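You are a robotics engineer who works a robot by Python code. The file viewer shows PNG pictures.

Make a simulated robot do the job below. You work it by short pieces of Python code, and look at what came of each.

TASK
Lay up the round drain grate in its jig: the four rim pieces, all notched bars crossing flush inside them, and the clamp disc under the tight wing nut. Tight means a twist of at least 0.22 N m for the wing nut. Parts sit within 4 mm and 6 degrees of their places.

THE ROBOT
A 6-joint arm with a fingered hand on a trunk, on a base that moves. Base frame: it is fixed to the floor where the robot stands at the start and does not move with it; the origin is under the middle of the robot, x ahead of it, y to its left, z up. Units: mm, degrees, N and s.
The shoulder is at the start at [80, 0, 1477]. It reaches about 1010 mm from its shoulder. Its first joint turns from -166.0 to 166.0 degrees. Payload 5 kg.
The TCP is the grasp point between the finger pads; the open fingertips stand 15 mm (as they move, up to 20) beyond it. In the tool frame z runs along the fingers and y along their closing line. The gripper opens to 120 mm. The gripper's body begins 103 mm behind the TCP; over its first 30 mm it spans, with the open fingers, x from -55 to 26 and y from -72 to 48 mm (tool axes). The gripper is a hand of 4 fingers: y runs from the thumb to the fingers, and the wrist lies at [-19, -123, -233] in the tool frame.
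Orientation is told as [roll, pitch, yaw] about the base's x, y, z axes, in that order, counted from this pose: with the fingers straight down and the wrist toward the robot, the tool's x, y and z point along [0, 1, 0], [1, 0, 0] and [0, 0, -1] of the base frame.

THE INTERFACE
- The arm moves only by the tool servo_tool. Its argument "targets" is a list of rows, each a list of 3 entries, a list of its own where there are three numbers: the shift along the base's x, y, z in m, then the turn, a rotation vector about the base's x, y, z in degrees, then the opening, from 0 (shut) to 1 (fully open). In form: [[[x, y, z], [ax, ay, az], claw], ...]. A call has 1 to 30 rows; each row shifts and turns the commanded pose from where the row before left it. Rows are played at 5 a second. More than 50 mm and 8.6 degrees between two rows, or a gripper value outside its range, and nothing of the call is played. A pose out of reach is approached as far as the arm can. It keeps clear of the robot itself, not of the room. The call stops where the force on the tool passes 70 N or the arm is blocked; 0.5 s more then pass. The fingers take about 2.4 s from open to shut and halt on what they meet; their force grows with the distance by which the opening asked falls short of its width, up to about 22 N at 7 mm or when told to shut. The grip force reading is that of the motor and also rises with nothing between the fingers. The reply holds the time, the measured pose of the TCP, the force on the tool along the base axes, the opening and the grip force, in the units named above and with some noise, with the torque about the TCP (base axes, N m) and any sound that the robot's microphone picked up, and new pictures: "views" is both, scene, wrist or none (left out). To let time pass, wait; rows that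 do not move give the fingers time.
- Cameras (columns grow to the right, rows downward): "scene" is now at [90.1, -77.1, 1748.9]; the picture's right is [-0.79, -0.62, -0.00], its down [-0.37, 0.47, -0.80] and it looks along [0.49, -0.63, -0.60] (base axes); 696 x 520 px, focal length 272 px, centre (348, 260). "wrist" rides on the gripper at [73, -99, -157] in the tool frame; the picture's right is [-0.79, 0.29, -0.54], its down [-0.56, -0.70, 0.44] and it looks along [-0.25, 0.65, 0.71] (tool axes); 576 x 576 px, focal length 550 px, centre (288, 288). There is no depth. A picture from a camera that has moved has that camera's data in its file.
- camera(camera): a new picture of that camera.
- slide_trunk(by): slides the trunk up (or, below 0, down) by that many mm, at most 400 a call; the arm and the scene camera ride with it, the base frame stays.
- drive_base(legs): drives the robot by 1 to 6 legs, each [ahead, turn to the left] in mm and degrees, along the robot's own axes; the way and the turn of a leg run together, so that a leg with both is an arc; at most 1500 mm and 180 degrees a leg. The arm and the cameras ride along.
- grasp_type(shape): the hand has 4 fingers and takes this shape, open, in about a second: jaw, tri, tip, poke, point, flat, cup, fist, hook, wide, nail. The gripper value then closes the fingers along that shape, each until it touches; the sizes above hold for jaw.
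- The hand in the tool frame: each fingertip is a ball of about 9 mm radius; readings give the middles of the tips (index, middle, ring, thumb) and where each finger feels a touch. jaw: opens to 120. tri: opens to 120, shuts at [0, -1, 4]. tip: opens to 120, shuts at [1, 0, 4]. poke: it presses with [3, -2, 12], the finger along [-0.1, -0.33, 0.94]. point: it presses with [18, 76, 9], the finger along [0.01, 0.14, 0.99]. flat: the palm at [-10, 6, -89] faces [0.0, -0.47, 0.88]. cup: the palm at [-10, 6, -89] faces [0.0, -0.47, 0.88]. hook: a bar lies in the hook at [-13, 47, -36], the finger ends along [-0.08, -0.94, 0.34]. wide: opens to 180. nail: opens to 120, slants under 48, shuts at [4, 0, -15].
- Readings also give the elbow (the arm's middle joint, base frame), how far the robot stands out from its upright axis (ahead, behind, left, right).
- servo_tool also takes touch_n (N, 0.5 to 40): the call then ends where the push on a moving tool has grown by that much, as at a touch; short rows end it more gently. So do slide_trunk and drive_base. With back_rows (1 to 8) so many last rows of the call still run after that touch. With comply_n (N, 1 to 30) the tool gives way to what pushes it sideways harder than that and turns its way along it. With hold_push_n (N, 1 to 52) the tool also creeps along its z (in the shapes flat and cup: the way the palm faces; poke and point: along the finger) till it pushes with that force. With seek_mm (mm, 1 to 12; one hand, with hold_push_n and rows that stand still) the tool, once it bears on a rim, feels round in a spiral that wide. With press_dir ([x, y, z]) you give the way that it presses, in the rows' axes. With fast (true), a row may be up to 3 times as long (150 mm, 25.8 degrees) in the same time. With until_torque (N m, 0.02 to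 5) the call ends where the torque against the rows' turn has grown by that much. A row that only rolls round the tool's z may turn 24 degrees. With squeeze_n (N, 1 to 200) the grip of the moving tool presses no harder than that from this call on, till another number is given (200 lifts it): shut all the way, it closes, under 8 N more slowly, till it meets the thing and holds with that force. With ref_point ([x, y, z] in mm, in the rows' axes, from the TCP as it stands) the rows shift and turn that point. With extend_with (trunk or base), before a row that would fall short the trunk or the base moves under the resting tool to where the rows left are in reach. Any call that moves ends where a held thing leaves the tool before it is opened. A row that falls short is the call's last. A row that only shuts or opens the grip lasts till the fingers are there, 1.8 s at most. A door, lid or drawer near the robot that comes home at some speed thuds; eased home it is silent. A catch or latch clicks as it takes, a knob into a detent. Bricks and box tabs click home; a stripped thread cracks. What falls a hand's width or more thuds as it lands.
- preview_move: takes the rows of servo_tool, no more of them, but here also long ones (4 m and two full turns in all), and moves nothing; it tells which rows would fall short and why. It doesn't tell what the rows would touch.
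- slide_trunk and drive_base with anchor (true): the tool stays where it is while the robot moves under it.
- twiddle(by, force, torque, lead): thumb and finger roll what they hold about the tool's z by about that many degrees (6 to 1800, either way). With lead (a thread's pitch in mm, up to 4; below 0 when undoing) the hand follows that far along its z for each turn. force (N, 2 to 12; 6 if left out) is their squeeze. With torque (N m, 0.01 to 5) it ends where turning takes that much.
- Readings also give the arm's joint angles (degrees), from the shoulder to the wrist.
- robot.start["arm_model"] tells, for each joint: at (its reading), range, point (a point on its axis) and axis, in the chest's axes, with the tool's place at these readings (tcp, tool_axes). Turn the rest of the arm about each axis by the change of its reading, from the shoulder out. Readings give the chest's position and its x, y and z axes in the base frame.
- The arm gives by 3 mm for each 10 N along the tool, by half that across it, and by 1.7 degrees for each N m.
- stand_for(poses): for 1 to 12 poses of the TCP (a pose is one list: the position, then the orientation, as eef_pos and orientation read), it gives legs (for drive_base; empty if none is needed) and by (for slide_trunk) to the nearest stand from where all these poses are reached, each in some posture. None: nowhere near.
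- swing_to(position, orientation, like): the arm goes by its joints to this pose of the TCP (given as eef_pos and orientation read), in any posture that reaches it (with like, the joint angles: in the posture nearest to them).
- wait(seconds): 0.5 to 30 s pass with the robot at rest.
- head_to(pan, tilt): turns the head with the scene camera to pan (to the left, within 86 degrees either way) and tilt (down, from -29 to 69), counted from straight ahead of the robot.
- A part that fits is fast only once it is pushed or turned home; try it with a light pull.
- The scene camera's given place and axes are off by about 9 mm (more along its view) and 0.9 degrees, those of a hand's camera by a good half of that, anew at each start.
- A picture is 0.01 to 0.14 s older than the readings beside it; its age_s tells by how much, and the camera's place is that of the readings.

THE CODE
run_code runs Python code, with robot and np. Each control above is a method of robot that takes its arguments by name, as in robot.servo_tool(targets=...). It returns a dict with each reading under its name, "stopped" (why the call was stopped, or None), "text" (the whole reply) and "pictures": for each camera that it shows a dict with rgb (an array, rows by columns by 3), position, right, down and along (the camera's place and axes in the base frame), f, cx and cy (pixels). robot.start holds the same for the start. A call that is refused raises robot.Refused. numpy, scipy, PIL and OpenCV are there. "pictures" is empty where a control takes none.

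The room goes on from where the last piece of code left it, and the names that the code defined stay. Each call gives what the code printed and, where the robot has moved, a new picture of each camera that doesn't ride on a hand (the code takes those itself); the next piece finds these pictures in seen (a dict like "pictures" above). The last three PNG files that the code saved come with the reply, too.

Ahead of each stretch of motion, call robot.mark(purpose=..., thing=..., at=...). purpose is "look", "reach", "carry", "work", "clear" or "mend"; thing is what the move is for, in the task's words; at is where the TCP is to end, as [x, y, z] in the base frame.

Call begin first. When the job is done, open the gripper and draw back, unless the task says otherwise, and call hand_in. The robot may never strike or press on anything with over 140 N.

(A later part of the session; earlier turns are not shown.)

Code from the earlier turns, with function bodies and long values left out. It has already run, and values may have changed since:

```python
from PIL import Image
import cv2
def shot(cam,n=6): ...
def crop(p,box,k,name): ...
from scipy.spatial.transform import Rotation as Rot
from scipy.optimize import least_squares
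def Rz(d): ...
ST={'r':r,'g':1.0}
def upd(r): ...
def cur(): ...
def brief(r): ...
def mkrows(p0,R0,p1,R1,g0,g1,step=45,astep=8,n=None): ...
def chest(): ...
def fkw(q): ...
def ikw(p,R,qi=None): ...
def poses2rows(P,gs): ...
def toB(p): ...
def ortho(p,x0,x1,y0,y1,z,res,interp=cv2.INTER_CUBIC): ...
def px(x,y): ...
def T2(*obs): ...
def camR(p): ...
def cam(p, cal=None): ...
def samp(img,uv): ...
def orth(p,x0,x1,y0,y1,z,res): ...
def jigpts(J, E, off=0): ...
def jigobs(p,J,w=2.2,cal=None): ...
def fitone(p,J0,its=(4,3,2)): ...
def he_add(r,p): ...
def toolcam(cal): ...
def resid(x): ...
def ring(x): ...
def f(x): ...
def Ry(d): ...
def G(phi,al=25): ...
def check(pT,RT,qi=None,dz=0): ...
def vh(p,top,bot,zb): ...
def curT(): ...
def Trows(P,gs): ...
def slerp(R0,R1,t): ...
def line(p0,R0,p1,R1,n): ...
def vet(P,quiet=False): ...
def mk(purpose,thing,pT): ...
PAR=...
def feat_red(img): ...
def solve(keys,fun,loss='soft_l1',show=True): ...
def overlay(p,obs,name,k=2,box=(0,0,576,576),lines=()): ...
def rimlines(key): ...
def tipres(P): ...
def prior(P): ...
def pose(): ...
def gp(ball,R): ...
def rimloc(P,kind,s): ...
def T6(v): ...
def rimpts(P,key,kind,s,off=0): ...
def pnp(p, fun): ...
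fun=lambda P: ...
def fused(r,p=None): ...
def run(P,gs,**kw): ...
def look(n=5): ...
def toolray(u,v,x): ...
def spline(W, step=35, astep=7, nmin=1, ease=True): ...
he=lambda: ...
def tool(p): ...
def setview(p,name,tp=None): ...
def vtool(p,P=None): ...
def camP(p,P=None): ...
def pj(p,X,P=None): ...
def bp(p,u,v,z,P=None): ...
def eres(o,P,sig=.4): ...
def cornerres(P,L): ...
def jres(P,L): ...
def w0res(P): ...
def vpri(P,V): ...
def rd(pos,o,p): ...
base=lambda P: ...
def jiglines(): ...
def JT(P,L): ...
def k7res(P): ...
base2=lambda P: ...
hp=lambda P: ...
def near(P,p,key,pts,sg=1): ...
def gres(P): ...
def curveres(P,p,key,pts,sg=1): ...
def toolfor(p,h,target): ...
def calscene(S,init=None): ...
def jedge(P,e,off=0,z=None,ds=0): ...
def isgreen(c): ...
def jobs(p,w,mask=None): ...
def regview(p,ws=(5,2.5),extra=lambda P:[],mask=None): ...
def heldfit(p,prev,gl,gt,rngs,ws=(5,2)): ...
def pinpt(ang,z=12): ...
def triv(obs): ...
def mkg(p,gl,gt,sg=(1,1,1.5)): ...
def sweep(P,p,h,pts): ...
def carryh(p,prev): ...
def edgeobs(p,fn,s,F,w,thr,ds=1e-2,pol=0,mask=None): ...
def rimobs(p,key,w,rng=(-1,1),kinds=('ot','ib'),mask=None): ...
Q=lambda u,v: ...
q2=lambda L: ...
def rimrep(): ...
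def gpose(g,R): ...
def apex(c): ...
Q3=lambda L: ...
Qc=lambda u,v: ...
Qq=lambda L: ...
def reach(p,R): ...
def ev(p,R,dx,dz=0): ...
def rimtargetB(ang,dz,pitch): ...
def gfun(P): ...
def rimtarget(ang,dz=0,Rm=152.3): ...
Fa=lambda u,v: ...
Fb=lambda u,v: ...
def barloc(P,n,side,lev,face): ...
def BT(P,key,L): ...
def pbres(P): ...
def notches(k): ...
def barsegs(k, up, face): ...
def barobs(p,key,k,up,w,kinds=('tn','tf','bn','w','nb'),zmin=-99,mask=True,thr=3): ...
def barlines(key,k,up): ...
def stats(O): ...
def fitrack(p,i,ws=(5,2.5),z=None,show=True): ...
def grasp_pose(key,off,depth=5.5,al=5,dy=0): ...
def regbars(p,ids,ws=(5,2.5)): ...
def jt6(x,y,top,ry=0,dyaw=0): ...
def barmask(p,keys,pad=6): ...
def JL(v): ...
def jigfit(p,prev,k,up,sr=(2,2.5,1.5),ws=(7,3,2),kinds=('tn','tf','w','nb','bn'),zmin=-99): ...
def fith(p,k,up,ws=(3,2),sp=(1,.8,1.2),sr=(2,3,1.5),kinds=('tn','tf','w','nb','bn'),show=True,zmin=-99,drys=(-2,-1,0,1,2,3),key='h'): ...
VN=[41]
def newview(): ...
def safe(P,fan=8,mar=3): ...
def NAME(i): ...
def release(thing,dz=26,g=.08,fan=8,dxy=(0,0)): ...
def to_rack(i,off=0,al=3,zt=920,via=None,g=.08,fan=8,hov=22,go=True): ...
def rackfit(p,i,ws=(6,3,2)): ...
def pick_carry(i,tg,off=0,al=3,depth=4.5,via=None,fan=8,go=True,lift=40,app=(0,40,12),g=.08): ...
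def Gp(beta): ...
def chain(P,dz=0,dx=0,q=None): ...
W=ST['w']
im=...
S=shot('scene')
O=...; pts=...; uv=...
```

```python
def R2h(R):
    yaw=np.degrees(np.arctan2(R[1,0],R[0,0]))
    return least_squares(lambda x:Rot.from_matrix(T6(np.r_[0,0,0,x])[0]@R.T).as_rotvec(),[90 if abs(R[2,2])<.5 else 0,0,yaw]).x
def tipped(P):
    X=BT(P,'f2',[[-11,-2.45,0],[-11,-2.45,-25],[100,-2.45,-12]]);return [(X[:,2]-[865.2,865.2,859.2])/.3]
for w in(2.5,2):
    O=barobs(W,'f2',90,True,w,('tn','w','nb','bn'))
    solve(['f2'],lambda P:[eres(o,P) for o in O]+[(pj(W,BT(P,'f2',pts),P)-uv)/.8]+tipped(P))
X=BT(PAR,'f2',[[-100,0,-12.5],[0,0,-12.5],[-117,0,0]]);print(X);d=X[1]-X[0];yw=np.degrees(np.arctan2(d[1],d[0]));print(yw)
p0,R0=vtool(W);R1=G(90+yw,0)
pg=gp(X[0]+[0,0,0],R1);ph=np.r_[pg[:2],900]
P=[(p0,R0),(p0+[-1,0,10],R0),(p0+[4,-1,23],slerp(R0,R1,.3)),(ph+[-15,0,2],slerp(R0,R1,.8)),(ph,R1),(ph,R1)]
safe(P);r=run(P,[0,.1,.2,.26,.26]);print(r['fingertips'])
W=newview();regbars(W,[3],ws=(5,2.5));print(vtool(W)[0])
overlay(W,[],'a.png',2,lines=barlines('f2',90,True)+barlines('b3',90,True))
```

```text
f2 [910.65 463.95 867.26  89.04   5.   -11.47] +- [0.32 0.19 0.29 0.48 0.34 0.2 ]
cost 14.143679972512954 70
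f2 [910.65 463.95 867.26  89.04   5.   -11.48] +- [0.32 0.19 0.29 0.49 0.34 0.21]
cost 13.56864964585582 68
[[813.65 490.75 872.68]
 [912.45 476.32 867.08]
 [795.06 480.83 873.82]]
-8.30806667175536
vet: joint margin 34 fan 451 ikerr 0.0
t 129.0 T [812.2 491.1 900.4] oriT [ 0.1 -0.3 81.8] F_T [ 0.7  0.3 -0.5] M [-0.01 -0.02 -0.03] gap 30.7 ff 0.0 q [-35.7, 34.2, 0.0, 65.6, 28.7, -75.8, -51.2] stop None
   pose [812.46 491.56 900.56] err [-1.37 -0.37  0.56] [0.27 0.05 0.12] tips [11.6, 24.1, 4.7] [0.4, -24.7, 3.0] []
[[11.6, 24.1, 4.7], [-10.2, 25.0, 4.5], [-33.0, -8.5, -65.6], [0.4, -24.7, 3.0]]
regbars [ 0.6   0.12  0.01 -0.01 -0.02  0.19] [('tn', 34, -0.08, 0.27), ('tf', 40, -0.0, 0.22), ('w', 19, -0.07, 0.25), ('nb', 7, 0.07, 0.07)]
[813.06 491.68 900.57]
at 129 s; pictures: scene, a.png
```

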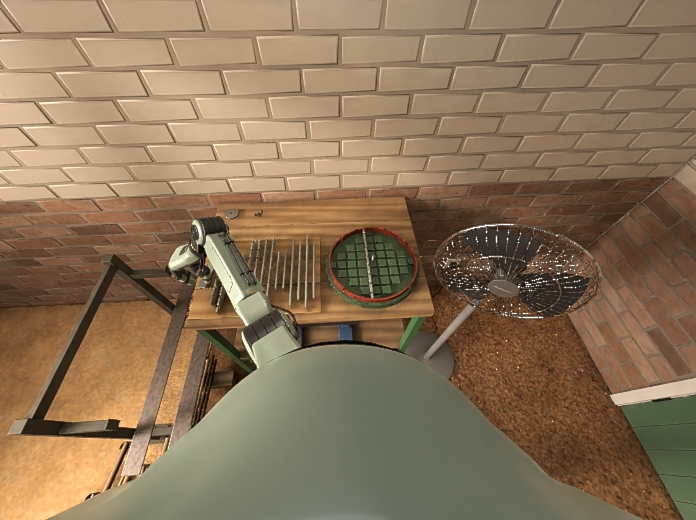

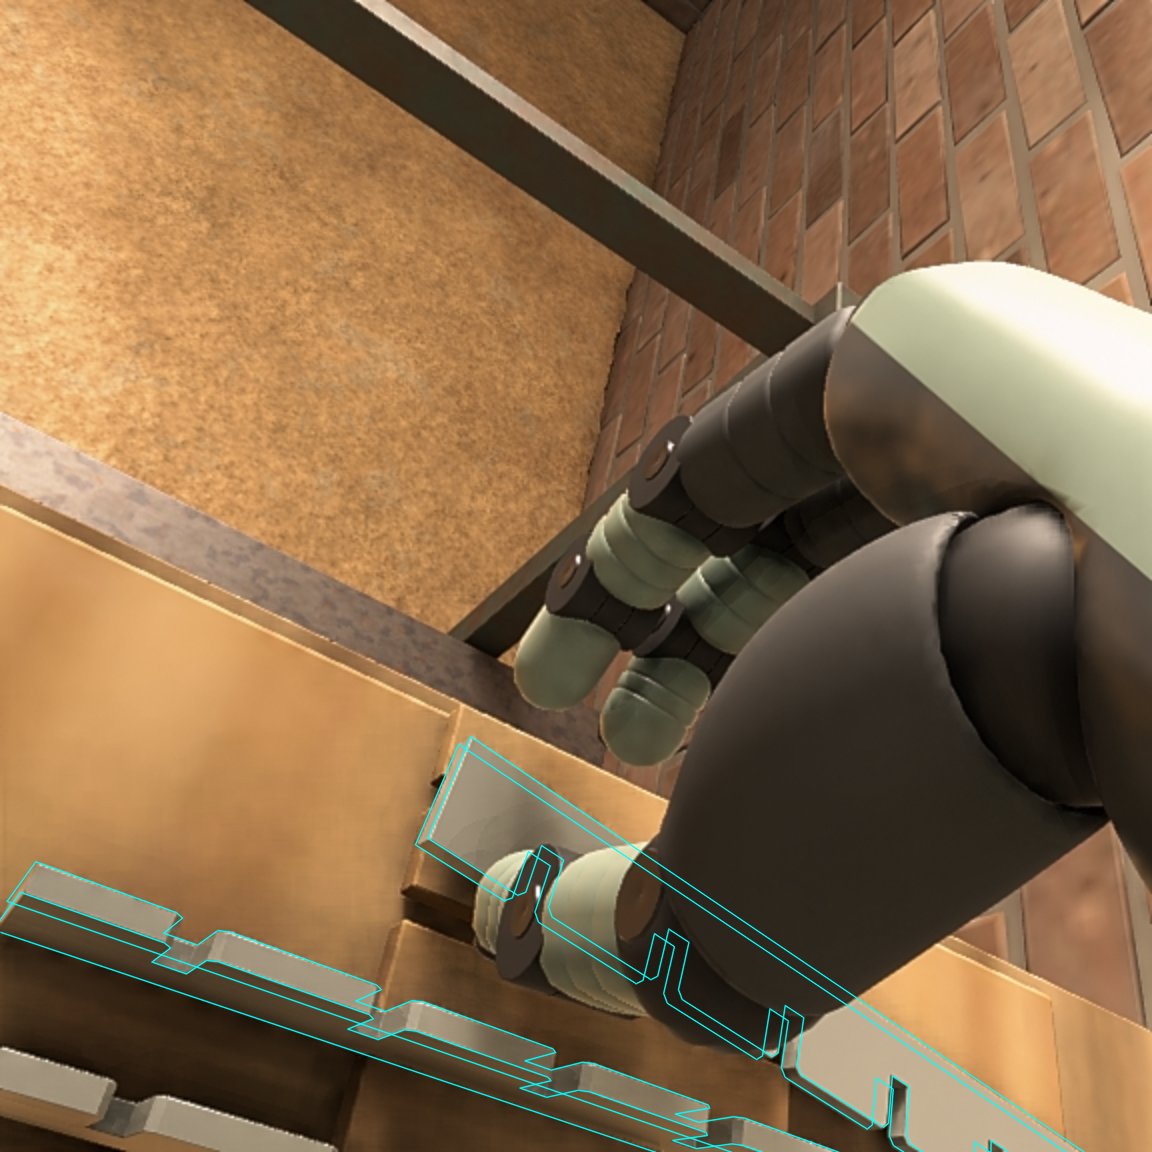

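```python
p0,R0=vtool(W)
pg=np.r_[BT(PAR,'f2',[-101,0,-12.5])[:2],0]+[0,.3,0]
P=[(p0,R0)]+[(pg+[0,0,z],R0) for z in(892,885,881,878.5,877)]
r=run(P,[.26]*5,touch_n=3);print(r['fingertips'],r.get('touch'))
W=newview();regbars(W,[3],ws=(5,2.5));print(vtool(W)[0])
overlay(W,[],'a.png',2,lines=barlines('f2',90,True)+barlines('b3',90,True))
```

```text
t 130.6 T [813.8 492.2 883. ] oriT [ 0.1 -0.2 81.8] F_T [ 0.   0.4 -0.2] M [-0.01 -0.01 -0.03] gap 32.2 ff 0.1 q [-35.7, 34.2, 0.0, 62.6, 29.1, -73.1, -52.9] stop stopped in row 4: the force on the tool changed by as much as was asked; the commanded pose now lies on the row's line, as far along as the tool got
   pose [813.93 492.24 882.83] err [1.26 1.05 5.83] [-0.02 -0.06 -0.15] tips [11.6, 24.1, 4.7] [-0.6, -25.0, 3.3] ["stopped in row 4: the force on the tool changed by as much as was asked; the commanded pose now lies on the row's line, as far along as the tool got"]
[[11.6, 24.1, 4.7], [-10.2, 25.0, 4.5], [-33.0, -8.5, -65.6], [-0.6, -25.0, 3.3]] None
regbars [ 0.02 -0.68 -0.76  0.   -0.01  0.18] [('tn', 36, -0.02, 0.28), ('tf', 42, 0.03, 0.17), ('w', 24, -0.04, 0.3), ('nb', 8, 0.16, 0.24)]
[813.95 491.56 882.08]
at 131 s; pictures: scene, a.png
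```

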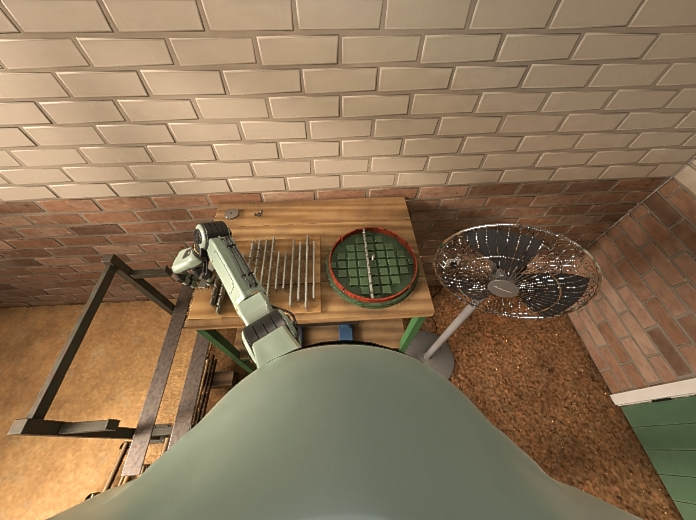

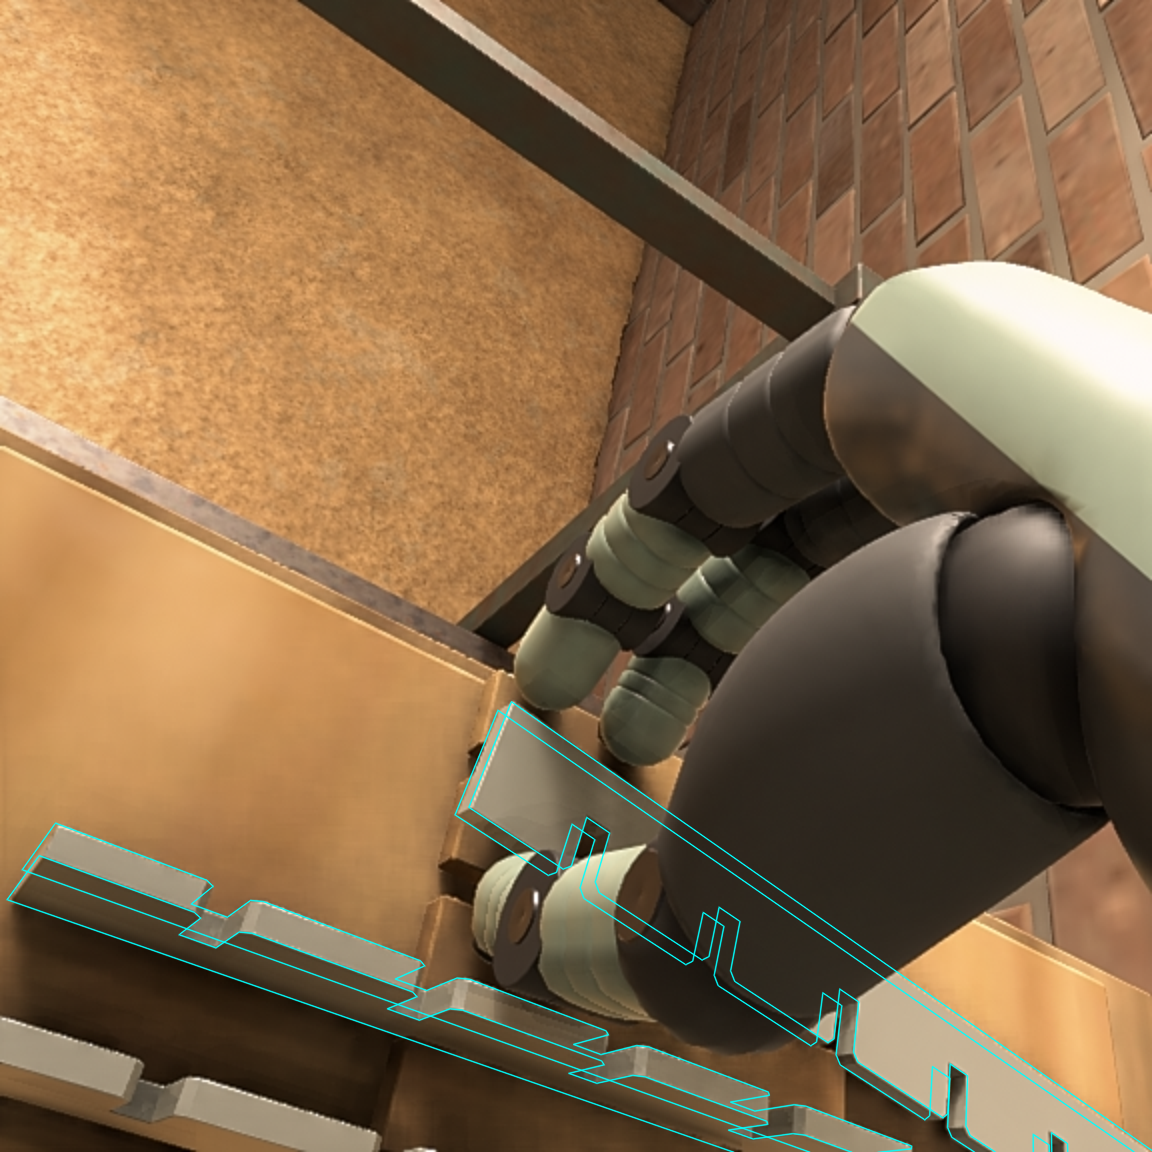

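```python
p0,R0=ST['pose']
r=run([(p0,R0),(p0,R0),(p0,R0)],[0,0],squeeze_n=14);print(r['fingertips'],r.get('touch'))
Wp=W;W=newview();regbars(W,[3],ws=(5,2.5));print(vtool(W)[0])
overlay(W,[],'a.png',2,lines=barlines('f2',90,True)+barlines('b3',90,True))
```

```text
t 131.9 T [813.6 491.3 883.6] oriT [ 0.1 -0.3 81.8] F_T [1.1 0.4 0. ] M [ 0.   -0.03  0.01] gap 22.0 ff 14.3 q [-35.7, 34.1, 0.0, 62.9, 29.1, -73.2, -52.8] stop None
   pose [813.19 491.7  883.46] err [-0.73 -0.54  0.63] [ 0.09 -0.01  0.01] tips [11.0, 20.0, 5.1] [-0.7, -19.9, 2.8] ['mean force: [-0.12, -0.07, 0.53]', 'touch: [[12.6, 12.4, 3.8], [-10.9, 12.0, 5.8], -, [0.1, -12.3, 4.8]]']
[[11.0, 20.0, 5.1], [-10.8, 18.6, 3.8], [-33.0, -7.8, -71.0], [-0.7, -19.9, 2.8]] [[12.6, 12.4, 3.8], [-10.9, 12.0, 5.8], None, [0.1, -12.3, 4.8]]
regbars [-0.28 -0.17 -1.47  0.   -0.01  0.18] [('tn', 36, -0.07, 0.25), ('tf', 42, 0.04, 0.23), ('w', 23, 0.0, 0.32), ('nb', 8, 0.23, 0.4)]
[812.91 491.52 881.99]
at 132 s; pictures: scene, a.png
```

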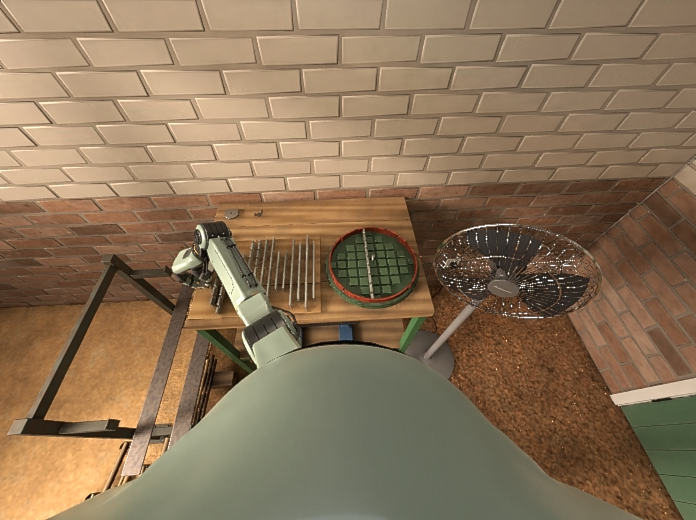

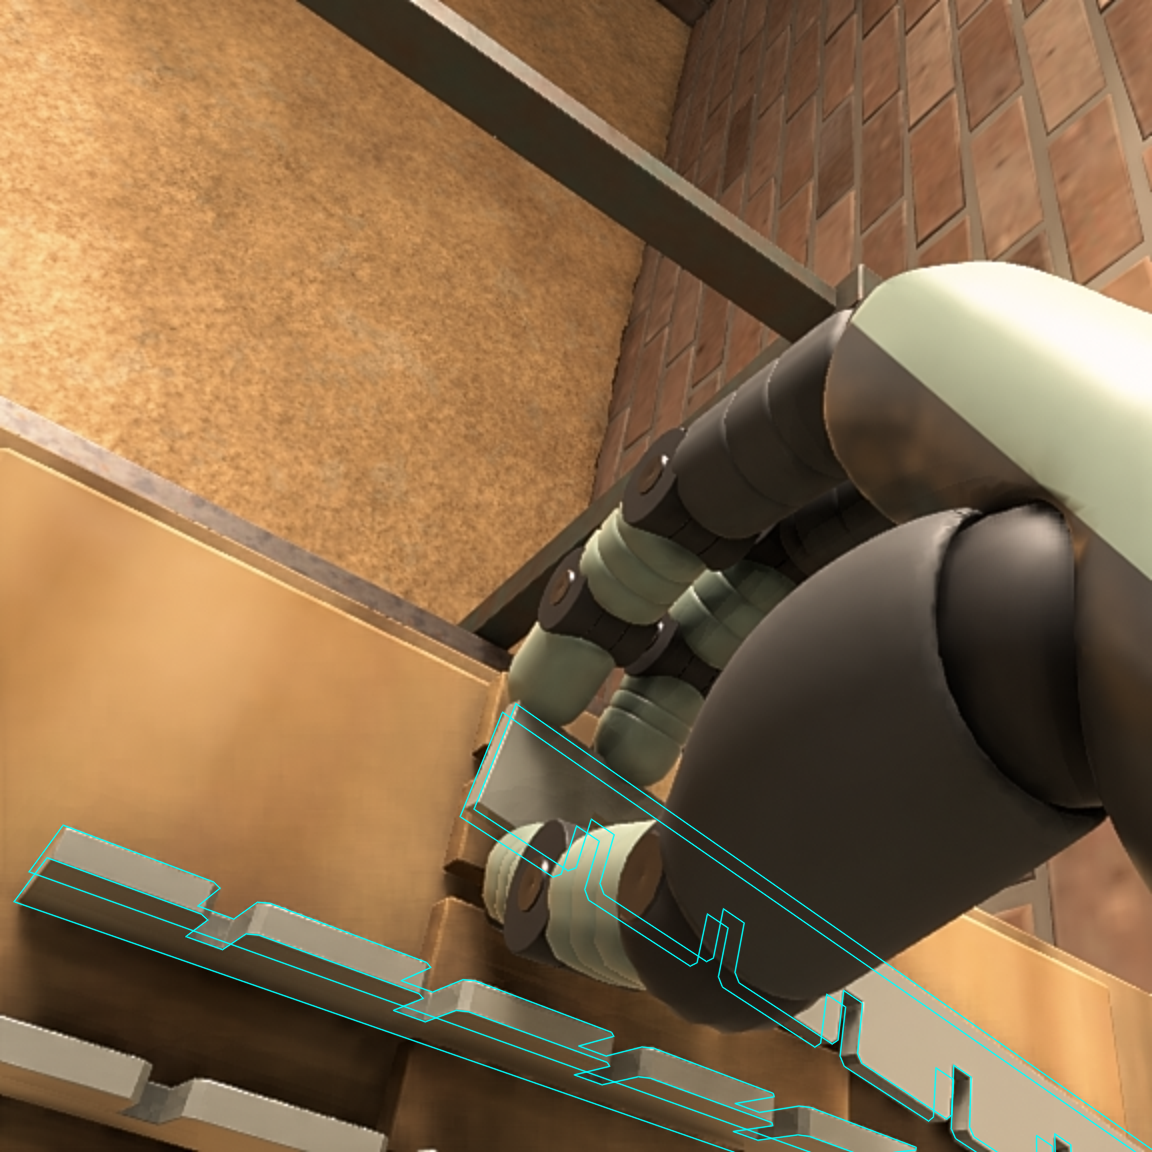

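```python
def tipsover(p,name,box=(230,290,390,490),k=6,dz=(0,3)):
    im=np.array(Image.fromarray(p['rgb']).crop(box).resize(((box[2]-box[0])*k,(box[3]-box[1])*k),Image.BICUBIC))
    t,R=vtool(p);Rc,oc=camP(p)
    for d,col in zip(dz,[(0,255,255),(255,255,0)]):
        for j in(0,1,3):
            c=t+R@(np.array(p['r']['fingertips'][j])+[0,0,d]);v=c-oc;v/=np.linalg.norm(v);a=np.cross(v,[0,0,1]);a/=np.linalg.norm(a);b=np.cross(v,a)
            th=np.linspace(0,2*np.pi,60);L=c+9*(np.cos(th)[:,None]*a+np.sin(th)[:,None]*b)
            cv2.polylines(im,[np.round((pj(p,L)-box[:2])*k*16-8).astype(np.int32)],False,col,1,cv2.LINE_AA,4)
    Image.fromarray(im).save(name)
tipsover(globals()['W%d'%(VN[0]-2)],'a.png');tipsover(W42,'b.png')
```

```text
at 132 s; pictures: a.png, b.png
```

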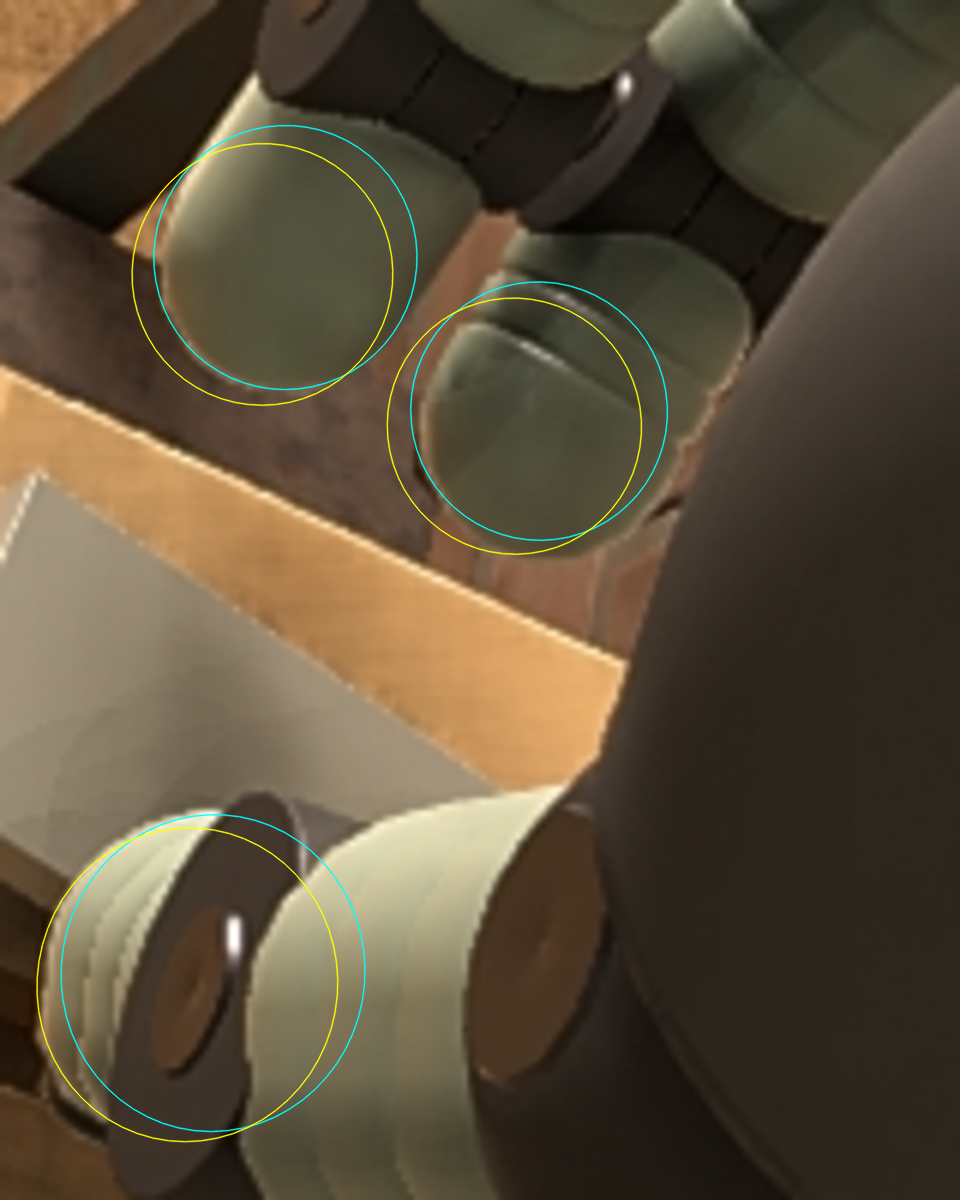

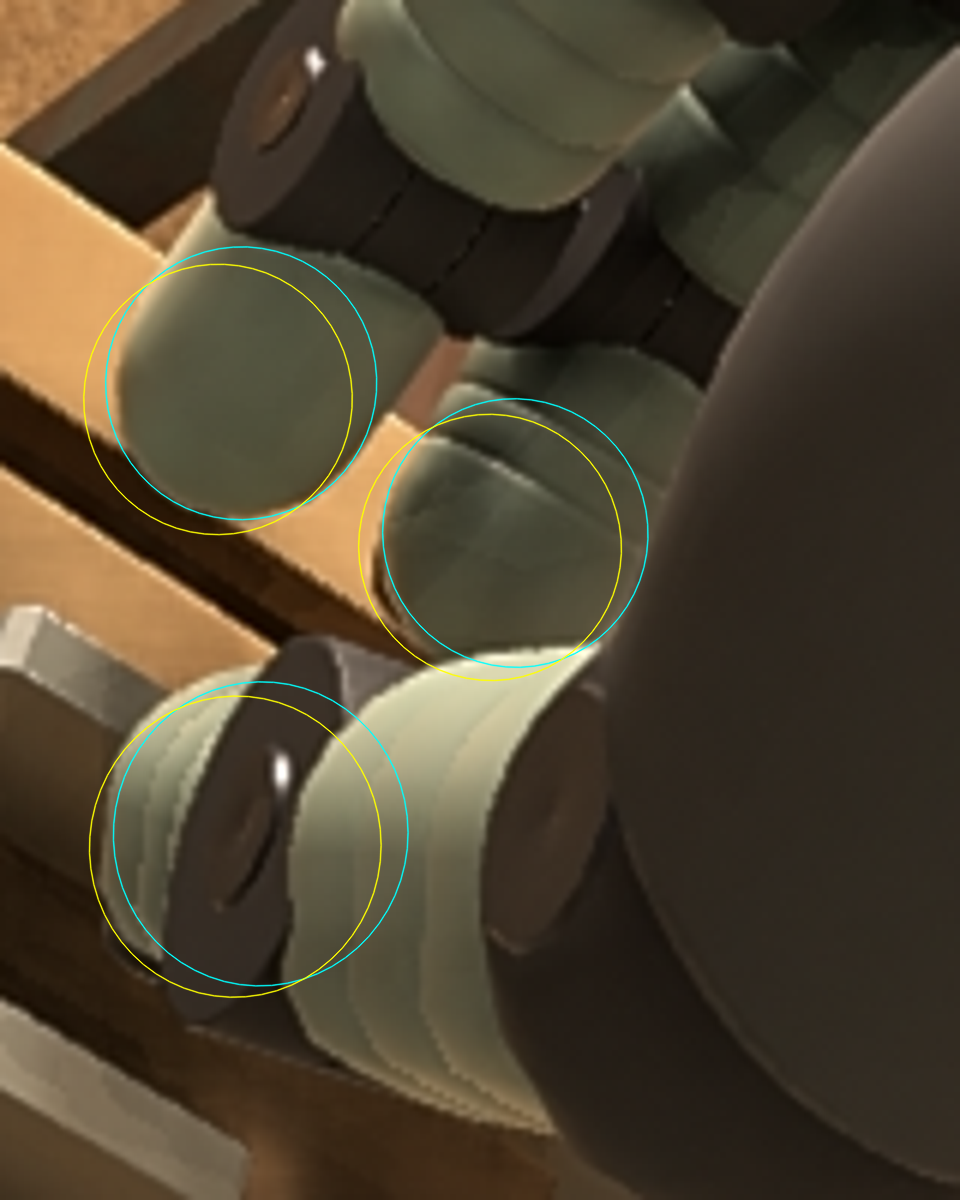

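```python
p0,R0=vtool(W)
ws_=[((-4,1,.8),0),((-14,3,1),1),((-27,5.5,.5),2.2),((-40,7.5,-1),3.5),((-53,9,-3.5),4.8),((-63,9.6,-4.7),5.8),((-68,10,-5),6.2)]
P=[(p0,R0)]+[(p0+d,Rz(a)@R0) for d,a in ws_]
safe(P);r=run(P,[0]*(len(P)-1),touch_n=8);print(r['fingertips'],r.get('touch'))
Wp=W;W=newview();regbars(W,[3],ws=(5,2.5));print(vtool(W)[0])
PAR['f2']=np.array([845,485,867.7,90,0,-2.])
overlay(W,[],'a.png',2,lines=barlines('f2',90,True)+barlines('b3',90,True))
```

```text
vet: joint margin 37 fan 450 ikerr 0.0
t 135.1 T [745.6 501.3 879.1] oriT [-0.3 -0.4 87.9] F_T [1.1 0.2 2.6] M [ 0.02 -0.08  0.03] gap 17.5 ff 14.0 q [-39.7, 27.4, 0.0, 73.8, 29.2, -77.7, -52.6] stop None
   pose [745.56 502.32 879.63] err [0.65 0.8  2.64] [ 0.   -0.25 -0.3 ] tips [10.9, 11.4, 2.5] [1.4, -12.2, 1.9] ['touch: [-, [-7.1, 12.0, 12.2], -, [-7.4, -13.3, 12.3]]']
[[10.9, 11.4, 2.5], [-12.8, 16.1, 2.6], [-33.0, -5.0, -78.1], [1.4, -12.2, 1.9]] [None, [-7.1, 12.0, 12.2], None, [-7.4, -13.3, 12.3]]
regbars [-0.66 -0.42 -0.36  0.02 -0.01  0.03] [('tn', 8, 0.25, 0.07), ('tf', 13, -0.25, 0.19), ('w', 6, -0.01, 0.05), ('nb', 2, -0.42, 0.02)]
[744.9  501.91 879.28]
at 135 s; pictures: scene, a.png
```

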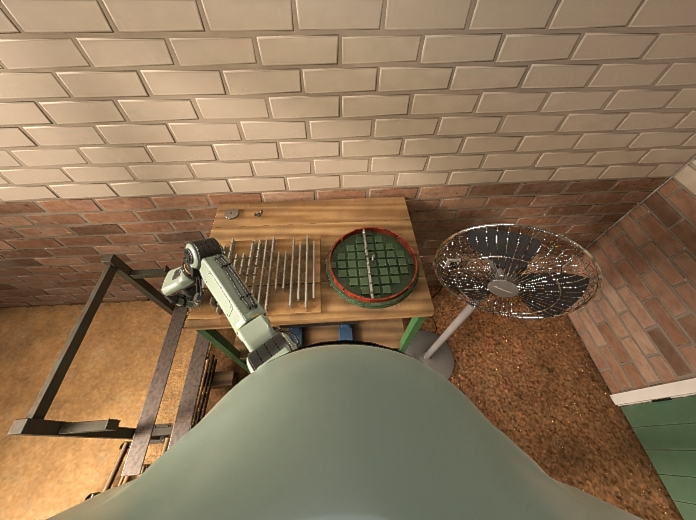

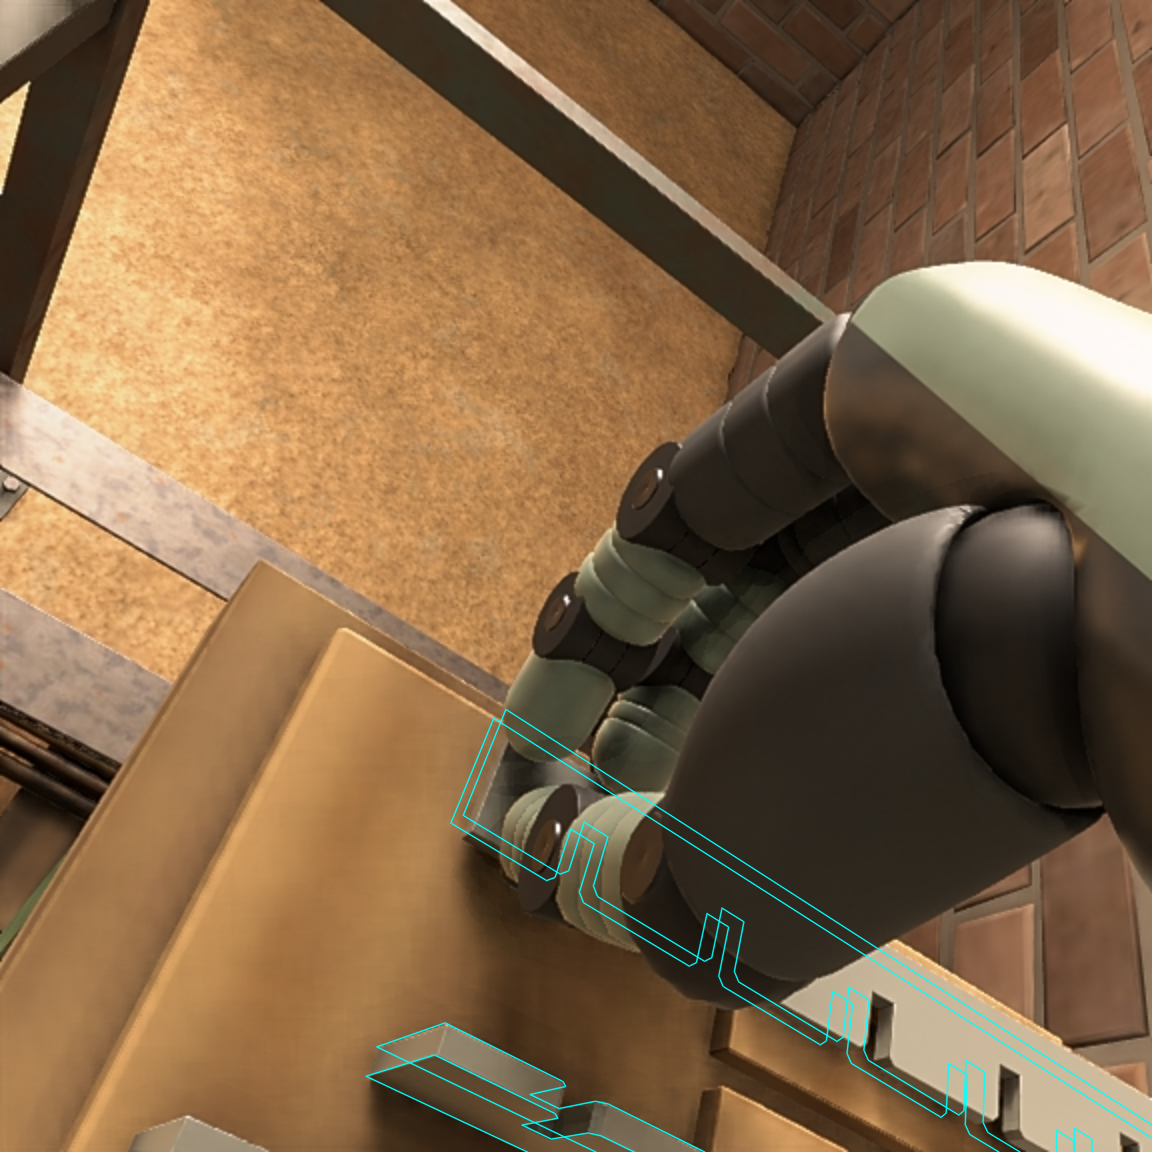

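```python
p0,R0=vtool(W)
P=[(p0,R0),(p0+[0,0,3.5],R0),(p0+[0,0,7],R0),(p0+[0,0,7],R0),(p0+[3,0,22],R0),(p0+[35,-1,42],R0),(p0+[75,-2,46],R0),(p0+[98,-2,44],R0)]
safe(P);r=run(P,[0,0,.28,.28,.3,.3,.3])
r=upd(robot.grasp_type(shape='nail'));brief(r);print(r['fingertips'])
W=newview();regbars(W,[3,4],ws=(5,2.5));print(vtool(W)[0])
overlay(W,[],'a.png',2,lines=barlines('f2',90,True)+barlines('b3',90,True))
```

```text
vet: joint margin 33 fan 454 ikerr 0.0
t 137.6 T [842.9 499.5 921.7] oriT [ 0.2  0.  88. ] F_T [ 0.3 -0.1 -0.1] M [-0.02  0.05  0.02] gap 36.5 ff 0.1 q [-34.4, 42.3, 0.0, 54.4, 31.6, -77.0, -59.2] stop None
   pose [842.65 499.34 921.58] err [-0.26 -0.57 -1.7 ] [-0.3   0.54 -0.06] tips [11.5, 26.9, 4.9] [-0.2, -27.5, 3.0] []
t 138.5 T [842.8 499.7 921.5] oriT [ 0.1 -0.1 87.8] F_T [-0.3 -0.  -0.4] M [0.01 0.01 0.  ] gap 115.8 ff 0.0 q [-34.5, 42.2, 0.0, 54.8, 31.5, -76.9, -59.2] stop None
[[0.8, 67.9, 3.3], [-11.6, -4.0, -52.0], [-33.5, -7.9, -66.2], [0.3, -68.6, 2.5]]
regbars [-0.22 -0.27 -0.01  0.01 -0.01  0.09] [('tn', 20, -0.15, 0.19), ('tf', 23, 0.22, 0.23), ('w', 11, 0.09, 0.25), ('nb', 4, -0.17, 0.07), ('tn', 2, 0.36, 0.05), ('tf', 5, 0.14, 0.2)]
[842.83 499.89 921.94]
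at 138 s; pictures: scene, a.png
```

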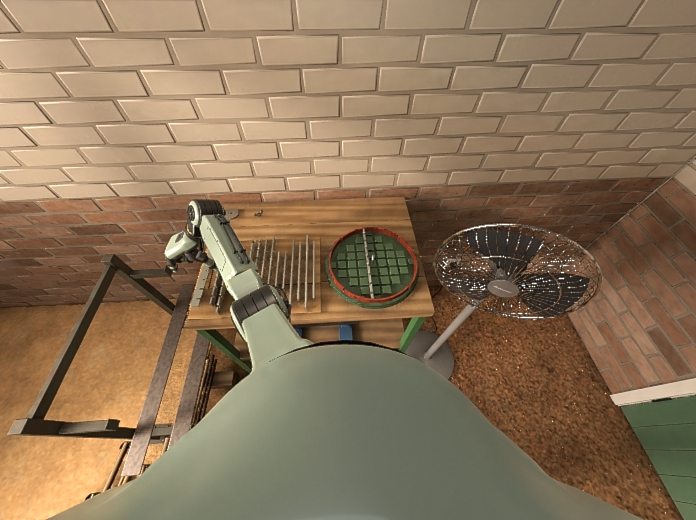

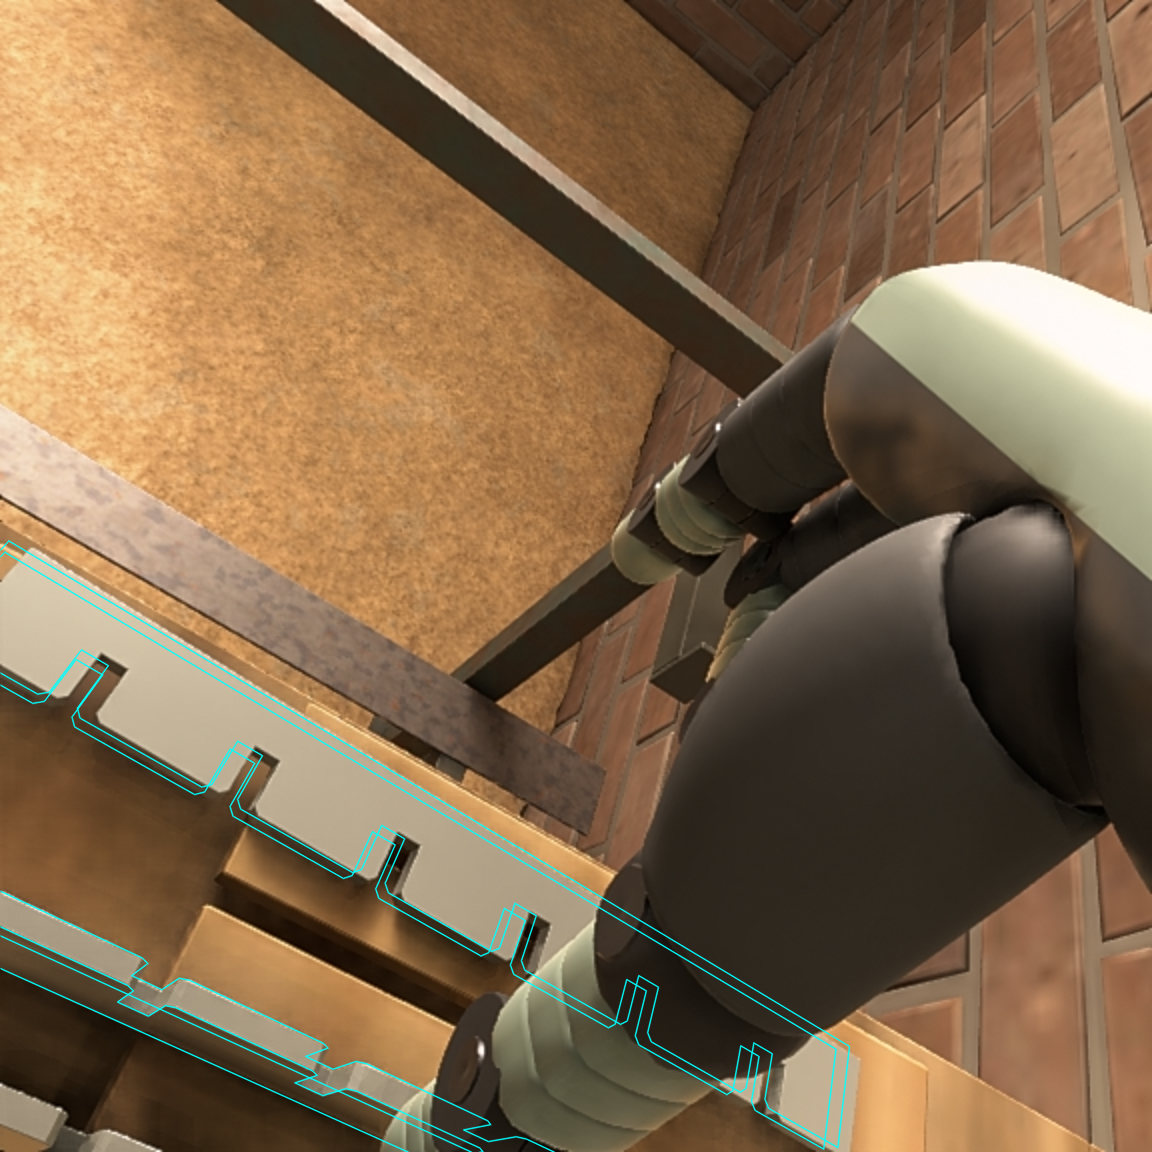

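```python
pts=np.array([[-93,2.45,-12.5],[-87,2.45,-12.5],[-57,2.45,-12.5],[-51,2.45,-12.5],[-21,2.45,-12.5],[-15,2.45,-12.5]]);uv=np.array([[103,653],[127,668],[258,747],[279,761],[400,833],[418,845]])/2
solve(['f2'],lambda P:[(pj(W,BT(P,'f2',pts),P)-uv)/1.,(P['f2'][2:5]-[867.7,90,0])/[.1,.1,.1]])
for w in(3,2):
    O=barobs(W,'f2',90,True,w,('tn','w','nb','bn','e'))
    solve(['f2'],lambda P:[eres(o,P) for o in O]+[(P['f2'][2:5]-[867.7,90,0])/[.3,.1,.1]])
print(stats(O));C2=BT(PAR,'f2',[0,0,-12.5]);print(C2)
p0,R0=vtool(W);R1=G(90+PAR['f2'][5],0)
ph=np.r_[C2[:2]-(R1@[3,0,0])[:2],890]
P=[(p0,R0)]+[(np.r_[ph[:2],z],R1) for z in(920,917,913,908,902,896,890,890)]
safe(P);r=run(P,[.9,.8,.7,.6,.5,.4,.3,.3]);print(r['fingertips'])
W=newview();regbars(W,[3],ws=(5,2.5));print(vtool(W)[0])
overlay(W,[],'a.png',2,lines=barlines('f2',90,True)+barlines('b3',90,True));tipsover(W,'b.png',box=(230,260,430,520),k=5,dz=(0,))
```

```text
f2 [848.47 484.91 867.7   90.     0.    -3.05] +- [0.27 0.46 0.1  0.1  0.1  0.42]
cost 2.763456269758337 15
f2 [848.57 484.74 868.05  90.02  -0.01  -2.79] +- [0.08 0.1  0.18 0.1  0.09 0.06]
cost 20.469516140674862 139
f2 [848.58 484.74 868.11  90.02   0.01  -2.77] +- [0.09 0.11 0.19 0.1  0.09 0.06]
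cost 11.773697564832855 135
[('tn', 41, -0.17, 0.07), ('w', 25, -0.14, 0.6), ('nb', 7, 0.5, 0.04), ('bn', 50, 0.04, 0.08), ('e', 9, 0.1, 0.3)]
[849.18 497.23 868.11]
vet: joint margin 38 fan 453 ikerr 0.0
t 140.6 T [852.2 496.4 889.8] oriT [-0.  -0.2 87.3] F_T [-0.2  0.  -0.3] M [ 0.01 -0.02  0.  ] gap 38.8 ff 2.8 q [-33.8, 43.9, 0.0, 46.1, 32.6, -71.1, -63.1] stop None
   pose [852.29 496.77 890.12] err [ 0.11 -0.31  0.12] [ 0.18 -0.03  0.12] tips [2.1, 27.4, -14.3] [3.0, -31.0, -16.0] []
[[2.1, 27.4, -14.3], [-12.5, -3.5, -55.2], [-33.2, -7.3, -65.4], [3.0, -31.0, -16.0]]
regbars [ 0.33 -0.07 -0.9   0.01 -0.01  0.08] [('tn', 24, -0.05, 0.31), ('tf', 27, 0.17, 0.33), ('w', 14, -0.02, 0.37), ('nb', 4, -0.12, 0.12)]
[852.62 496.71 889.22]
at 141 s; pictures: scene, a.png, b.png
```

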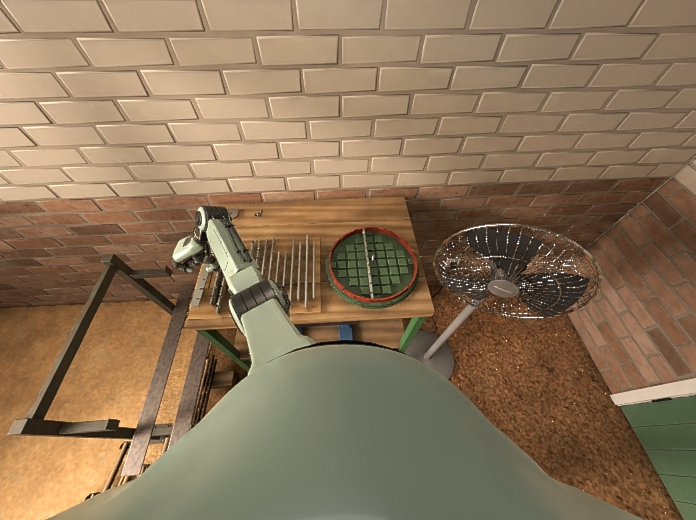

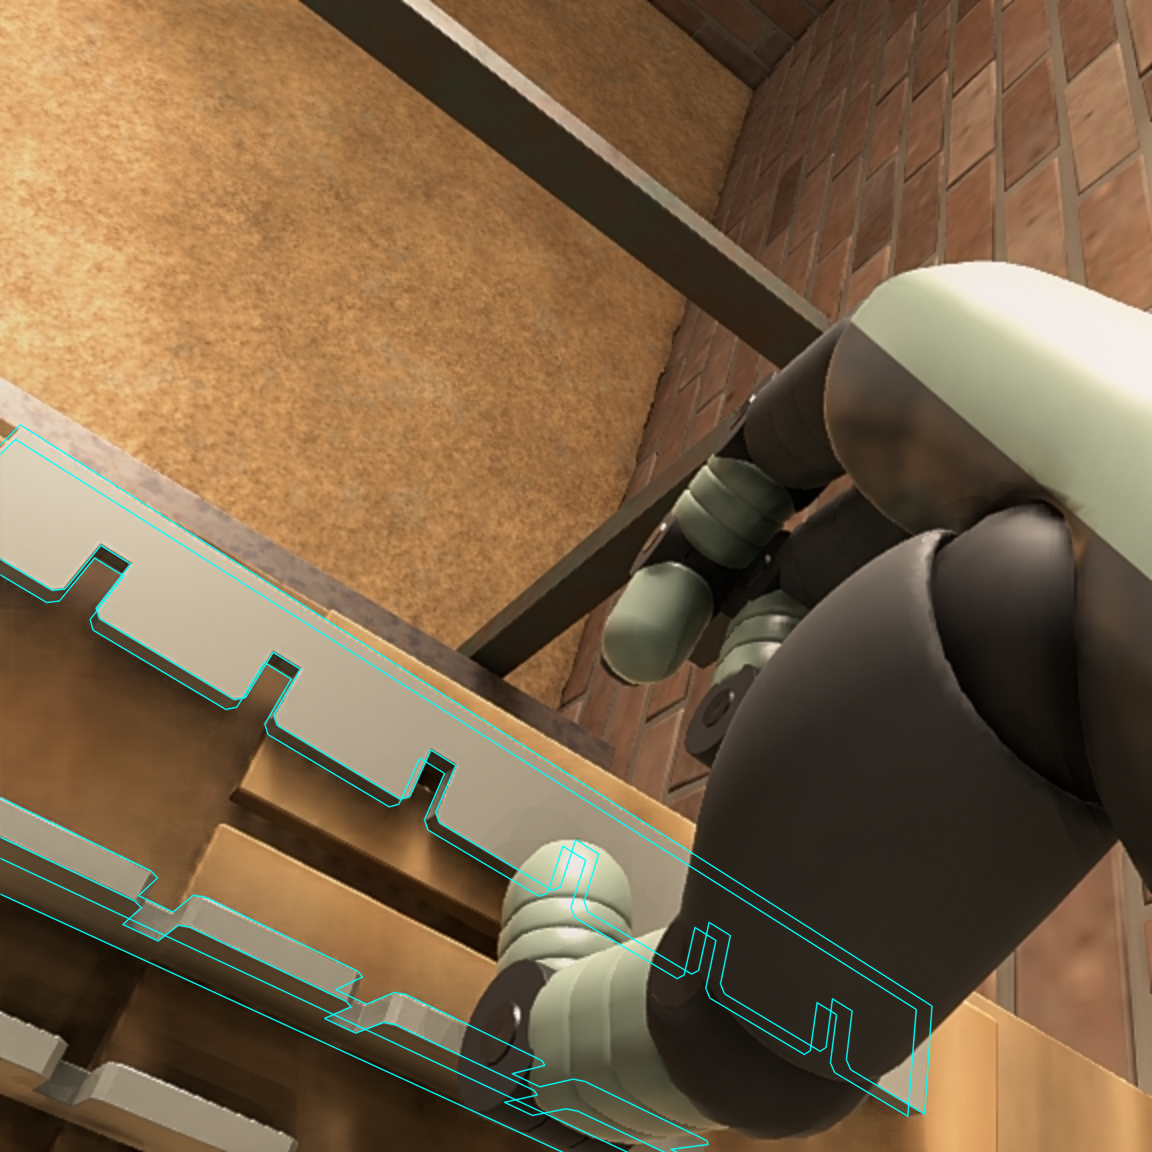

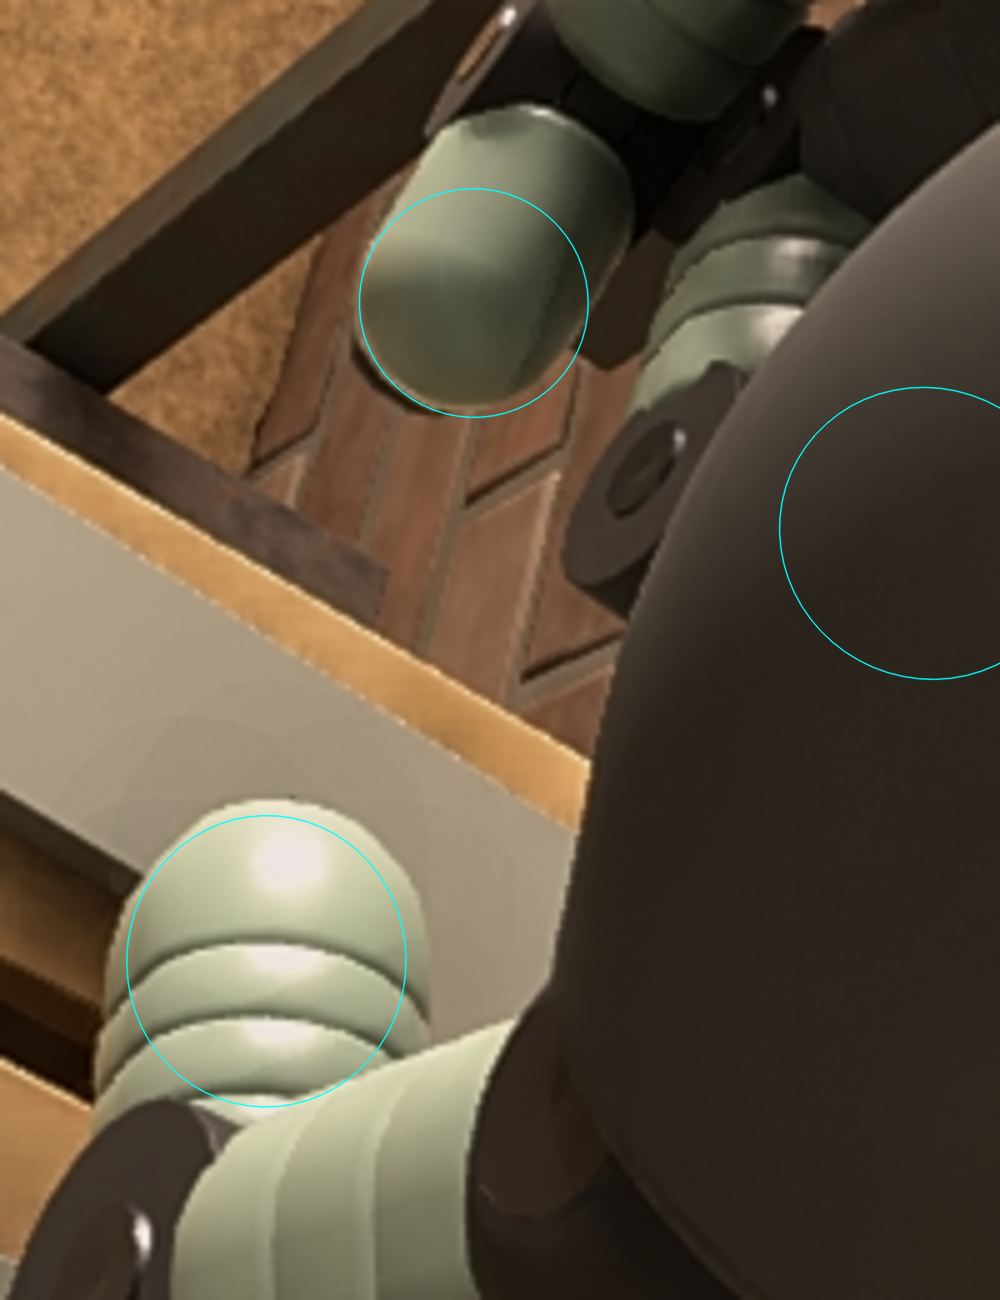

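```python
def bpt(p,u,v,x):
    t,R=vtool(p);Rc,oc=camP(p);d=R.T@Rc@np.array([(u-p['cx'])/p['f'],(v-p['cy'])/p['f'],1]);o=R.T@(oc-t);return o+d*(x-o[0])/d[0]
im=Image.fromarray(W['rgb']).crop((200,400,400,576)).resize((1200,1056),Image.BICUBIC).point(lambda v:int(255*(v/255)**.6));im.save('a.png')
for x in(10,13,16):print(x,bpt(W,250,518,x),bpt(W,338,486,x),'tri',bpt(W42,230+235/6,290+835/6,x-3),bpt(W42,230+550/6,290+815/6,x-3))
```

```text
10 [ 10.   -56.98 -22.76] [ 10.   -55.55 -62.86] tri [  7.   -22.6   -8.53] [  7.   -31.85 -42.84]
13 [ 13.   -59.32 -29.25] [ 13.   -57.95 -67.54] tri [ 10.   -26.32 -15.36] [ 10.   -35.17 -48.18]
16 [ 16.   -61.66 -35.74] [ 16.   -60.36 -72.22] tri [ 13.   -30.04 -22.18] [ 13.   -38.49 -53.52]
at 141 s; pictures: a.png
```

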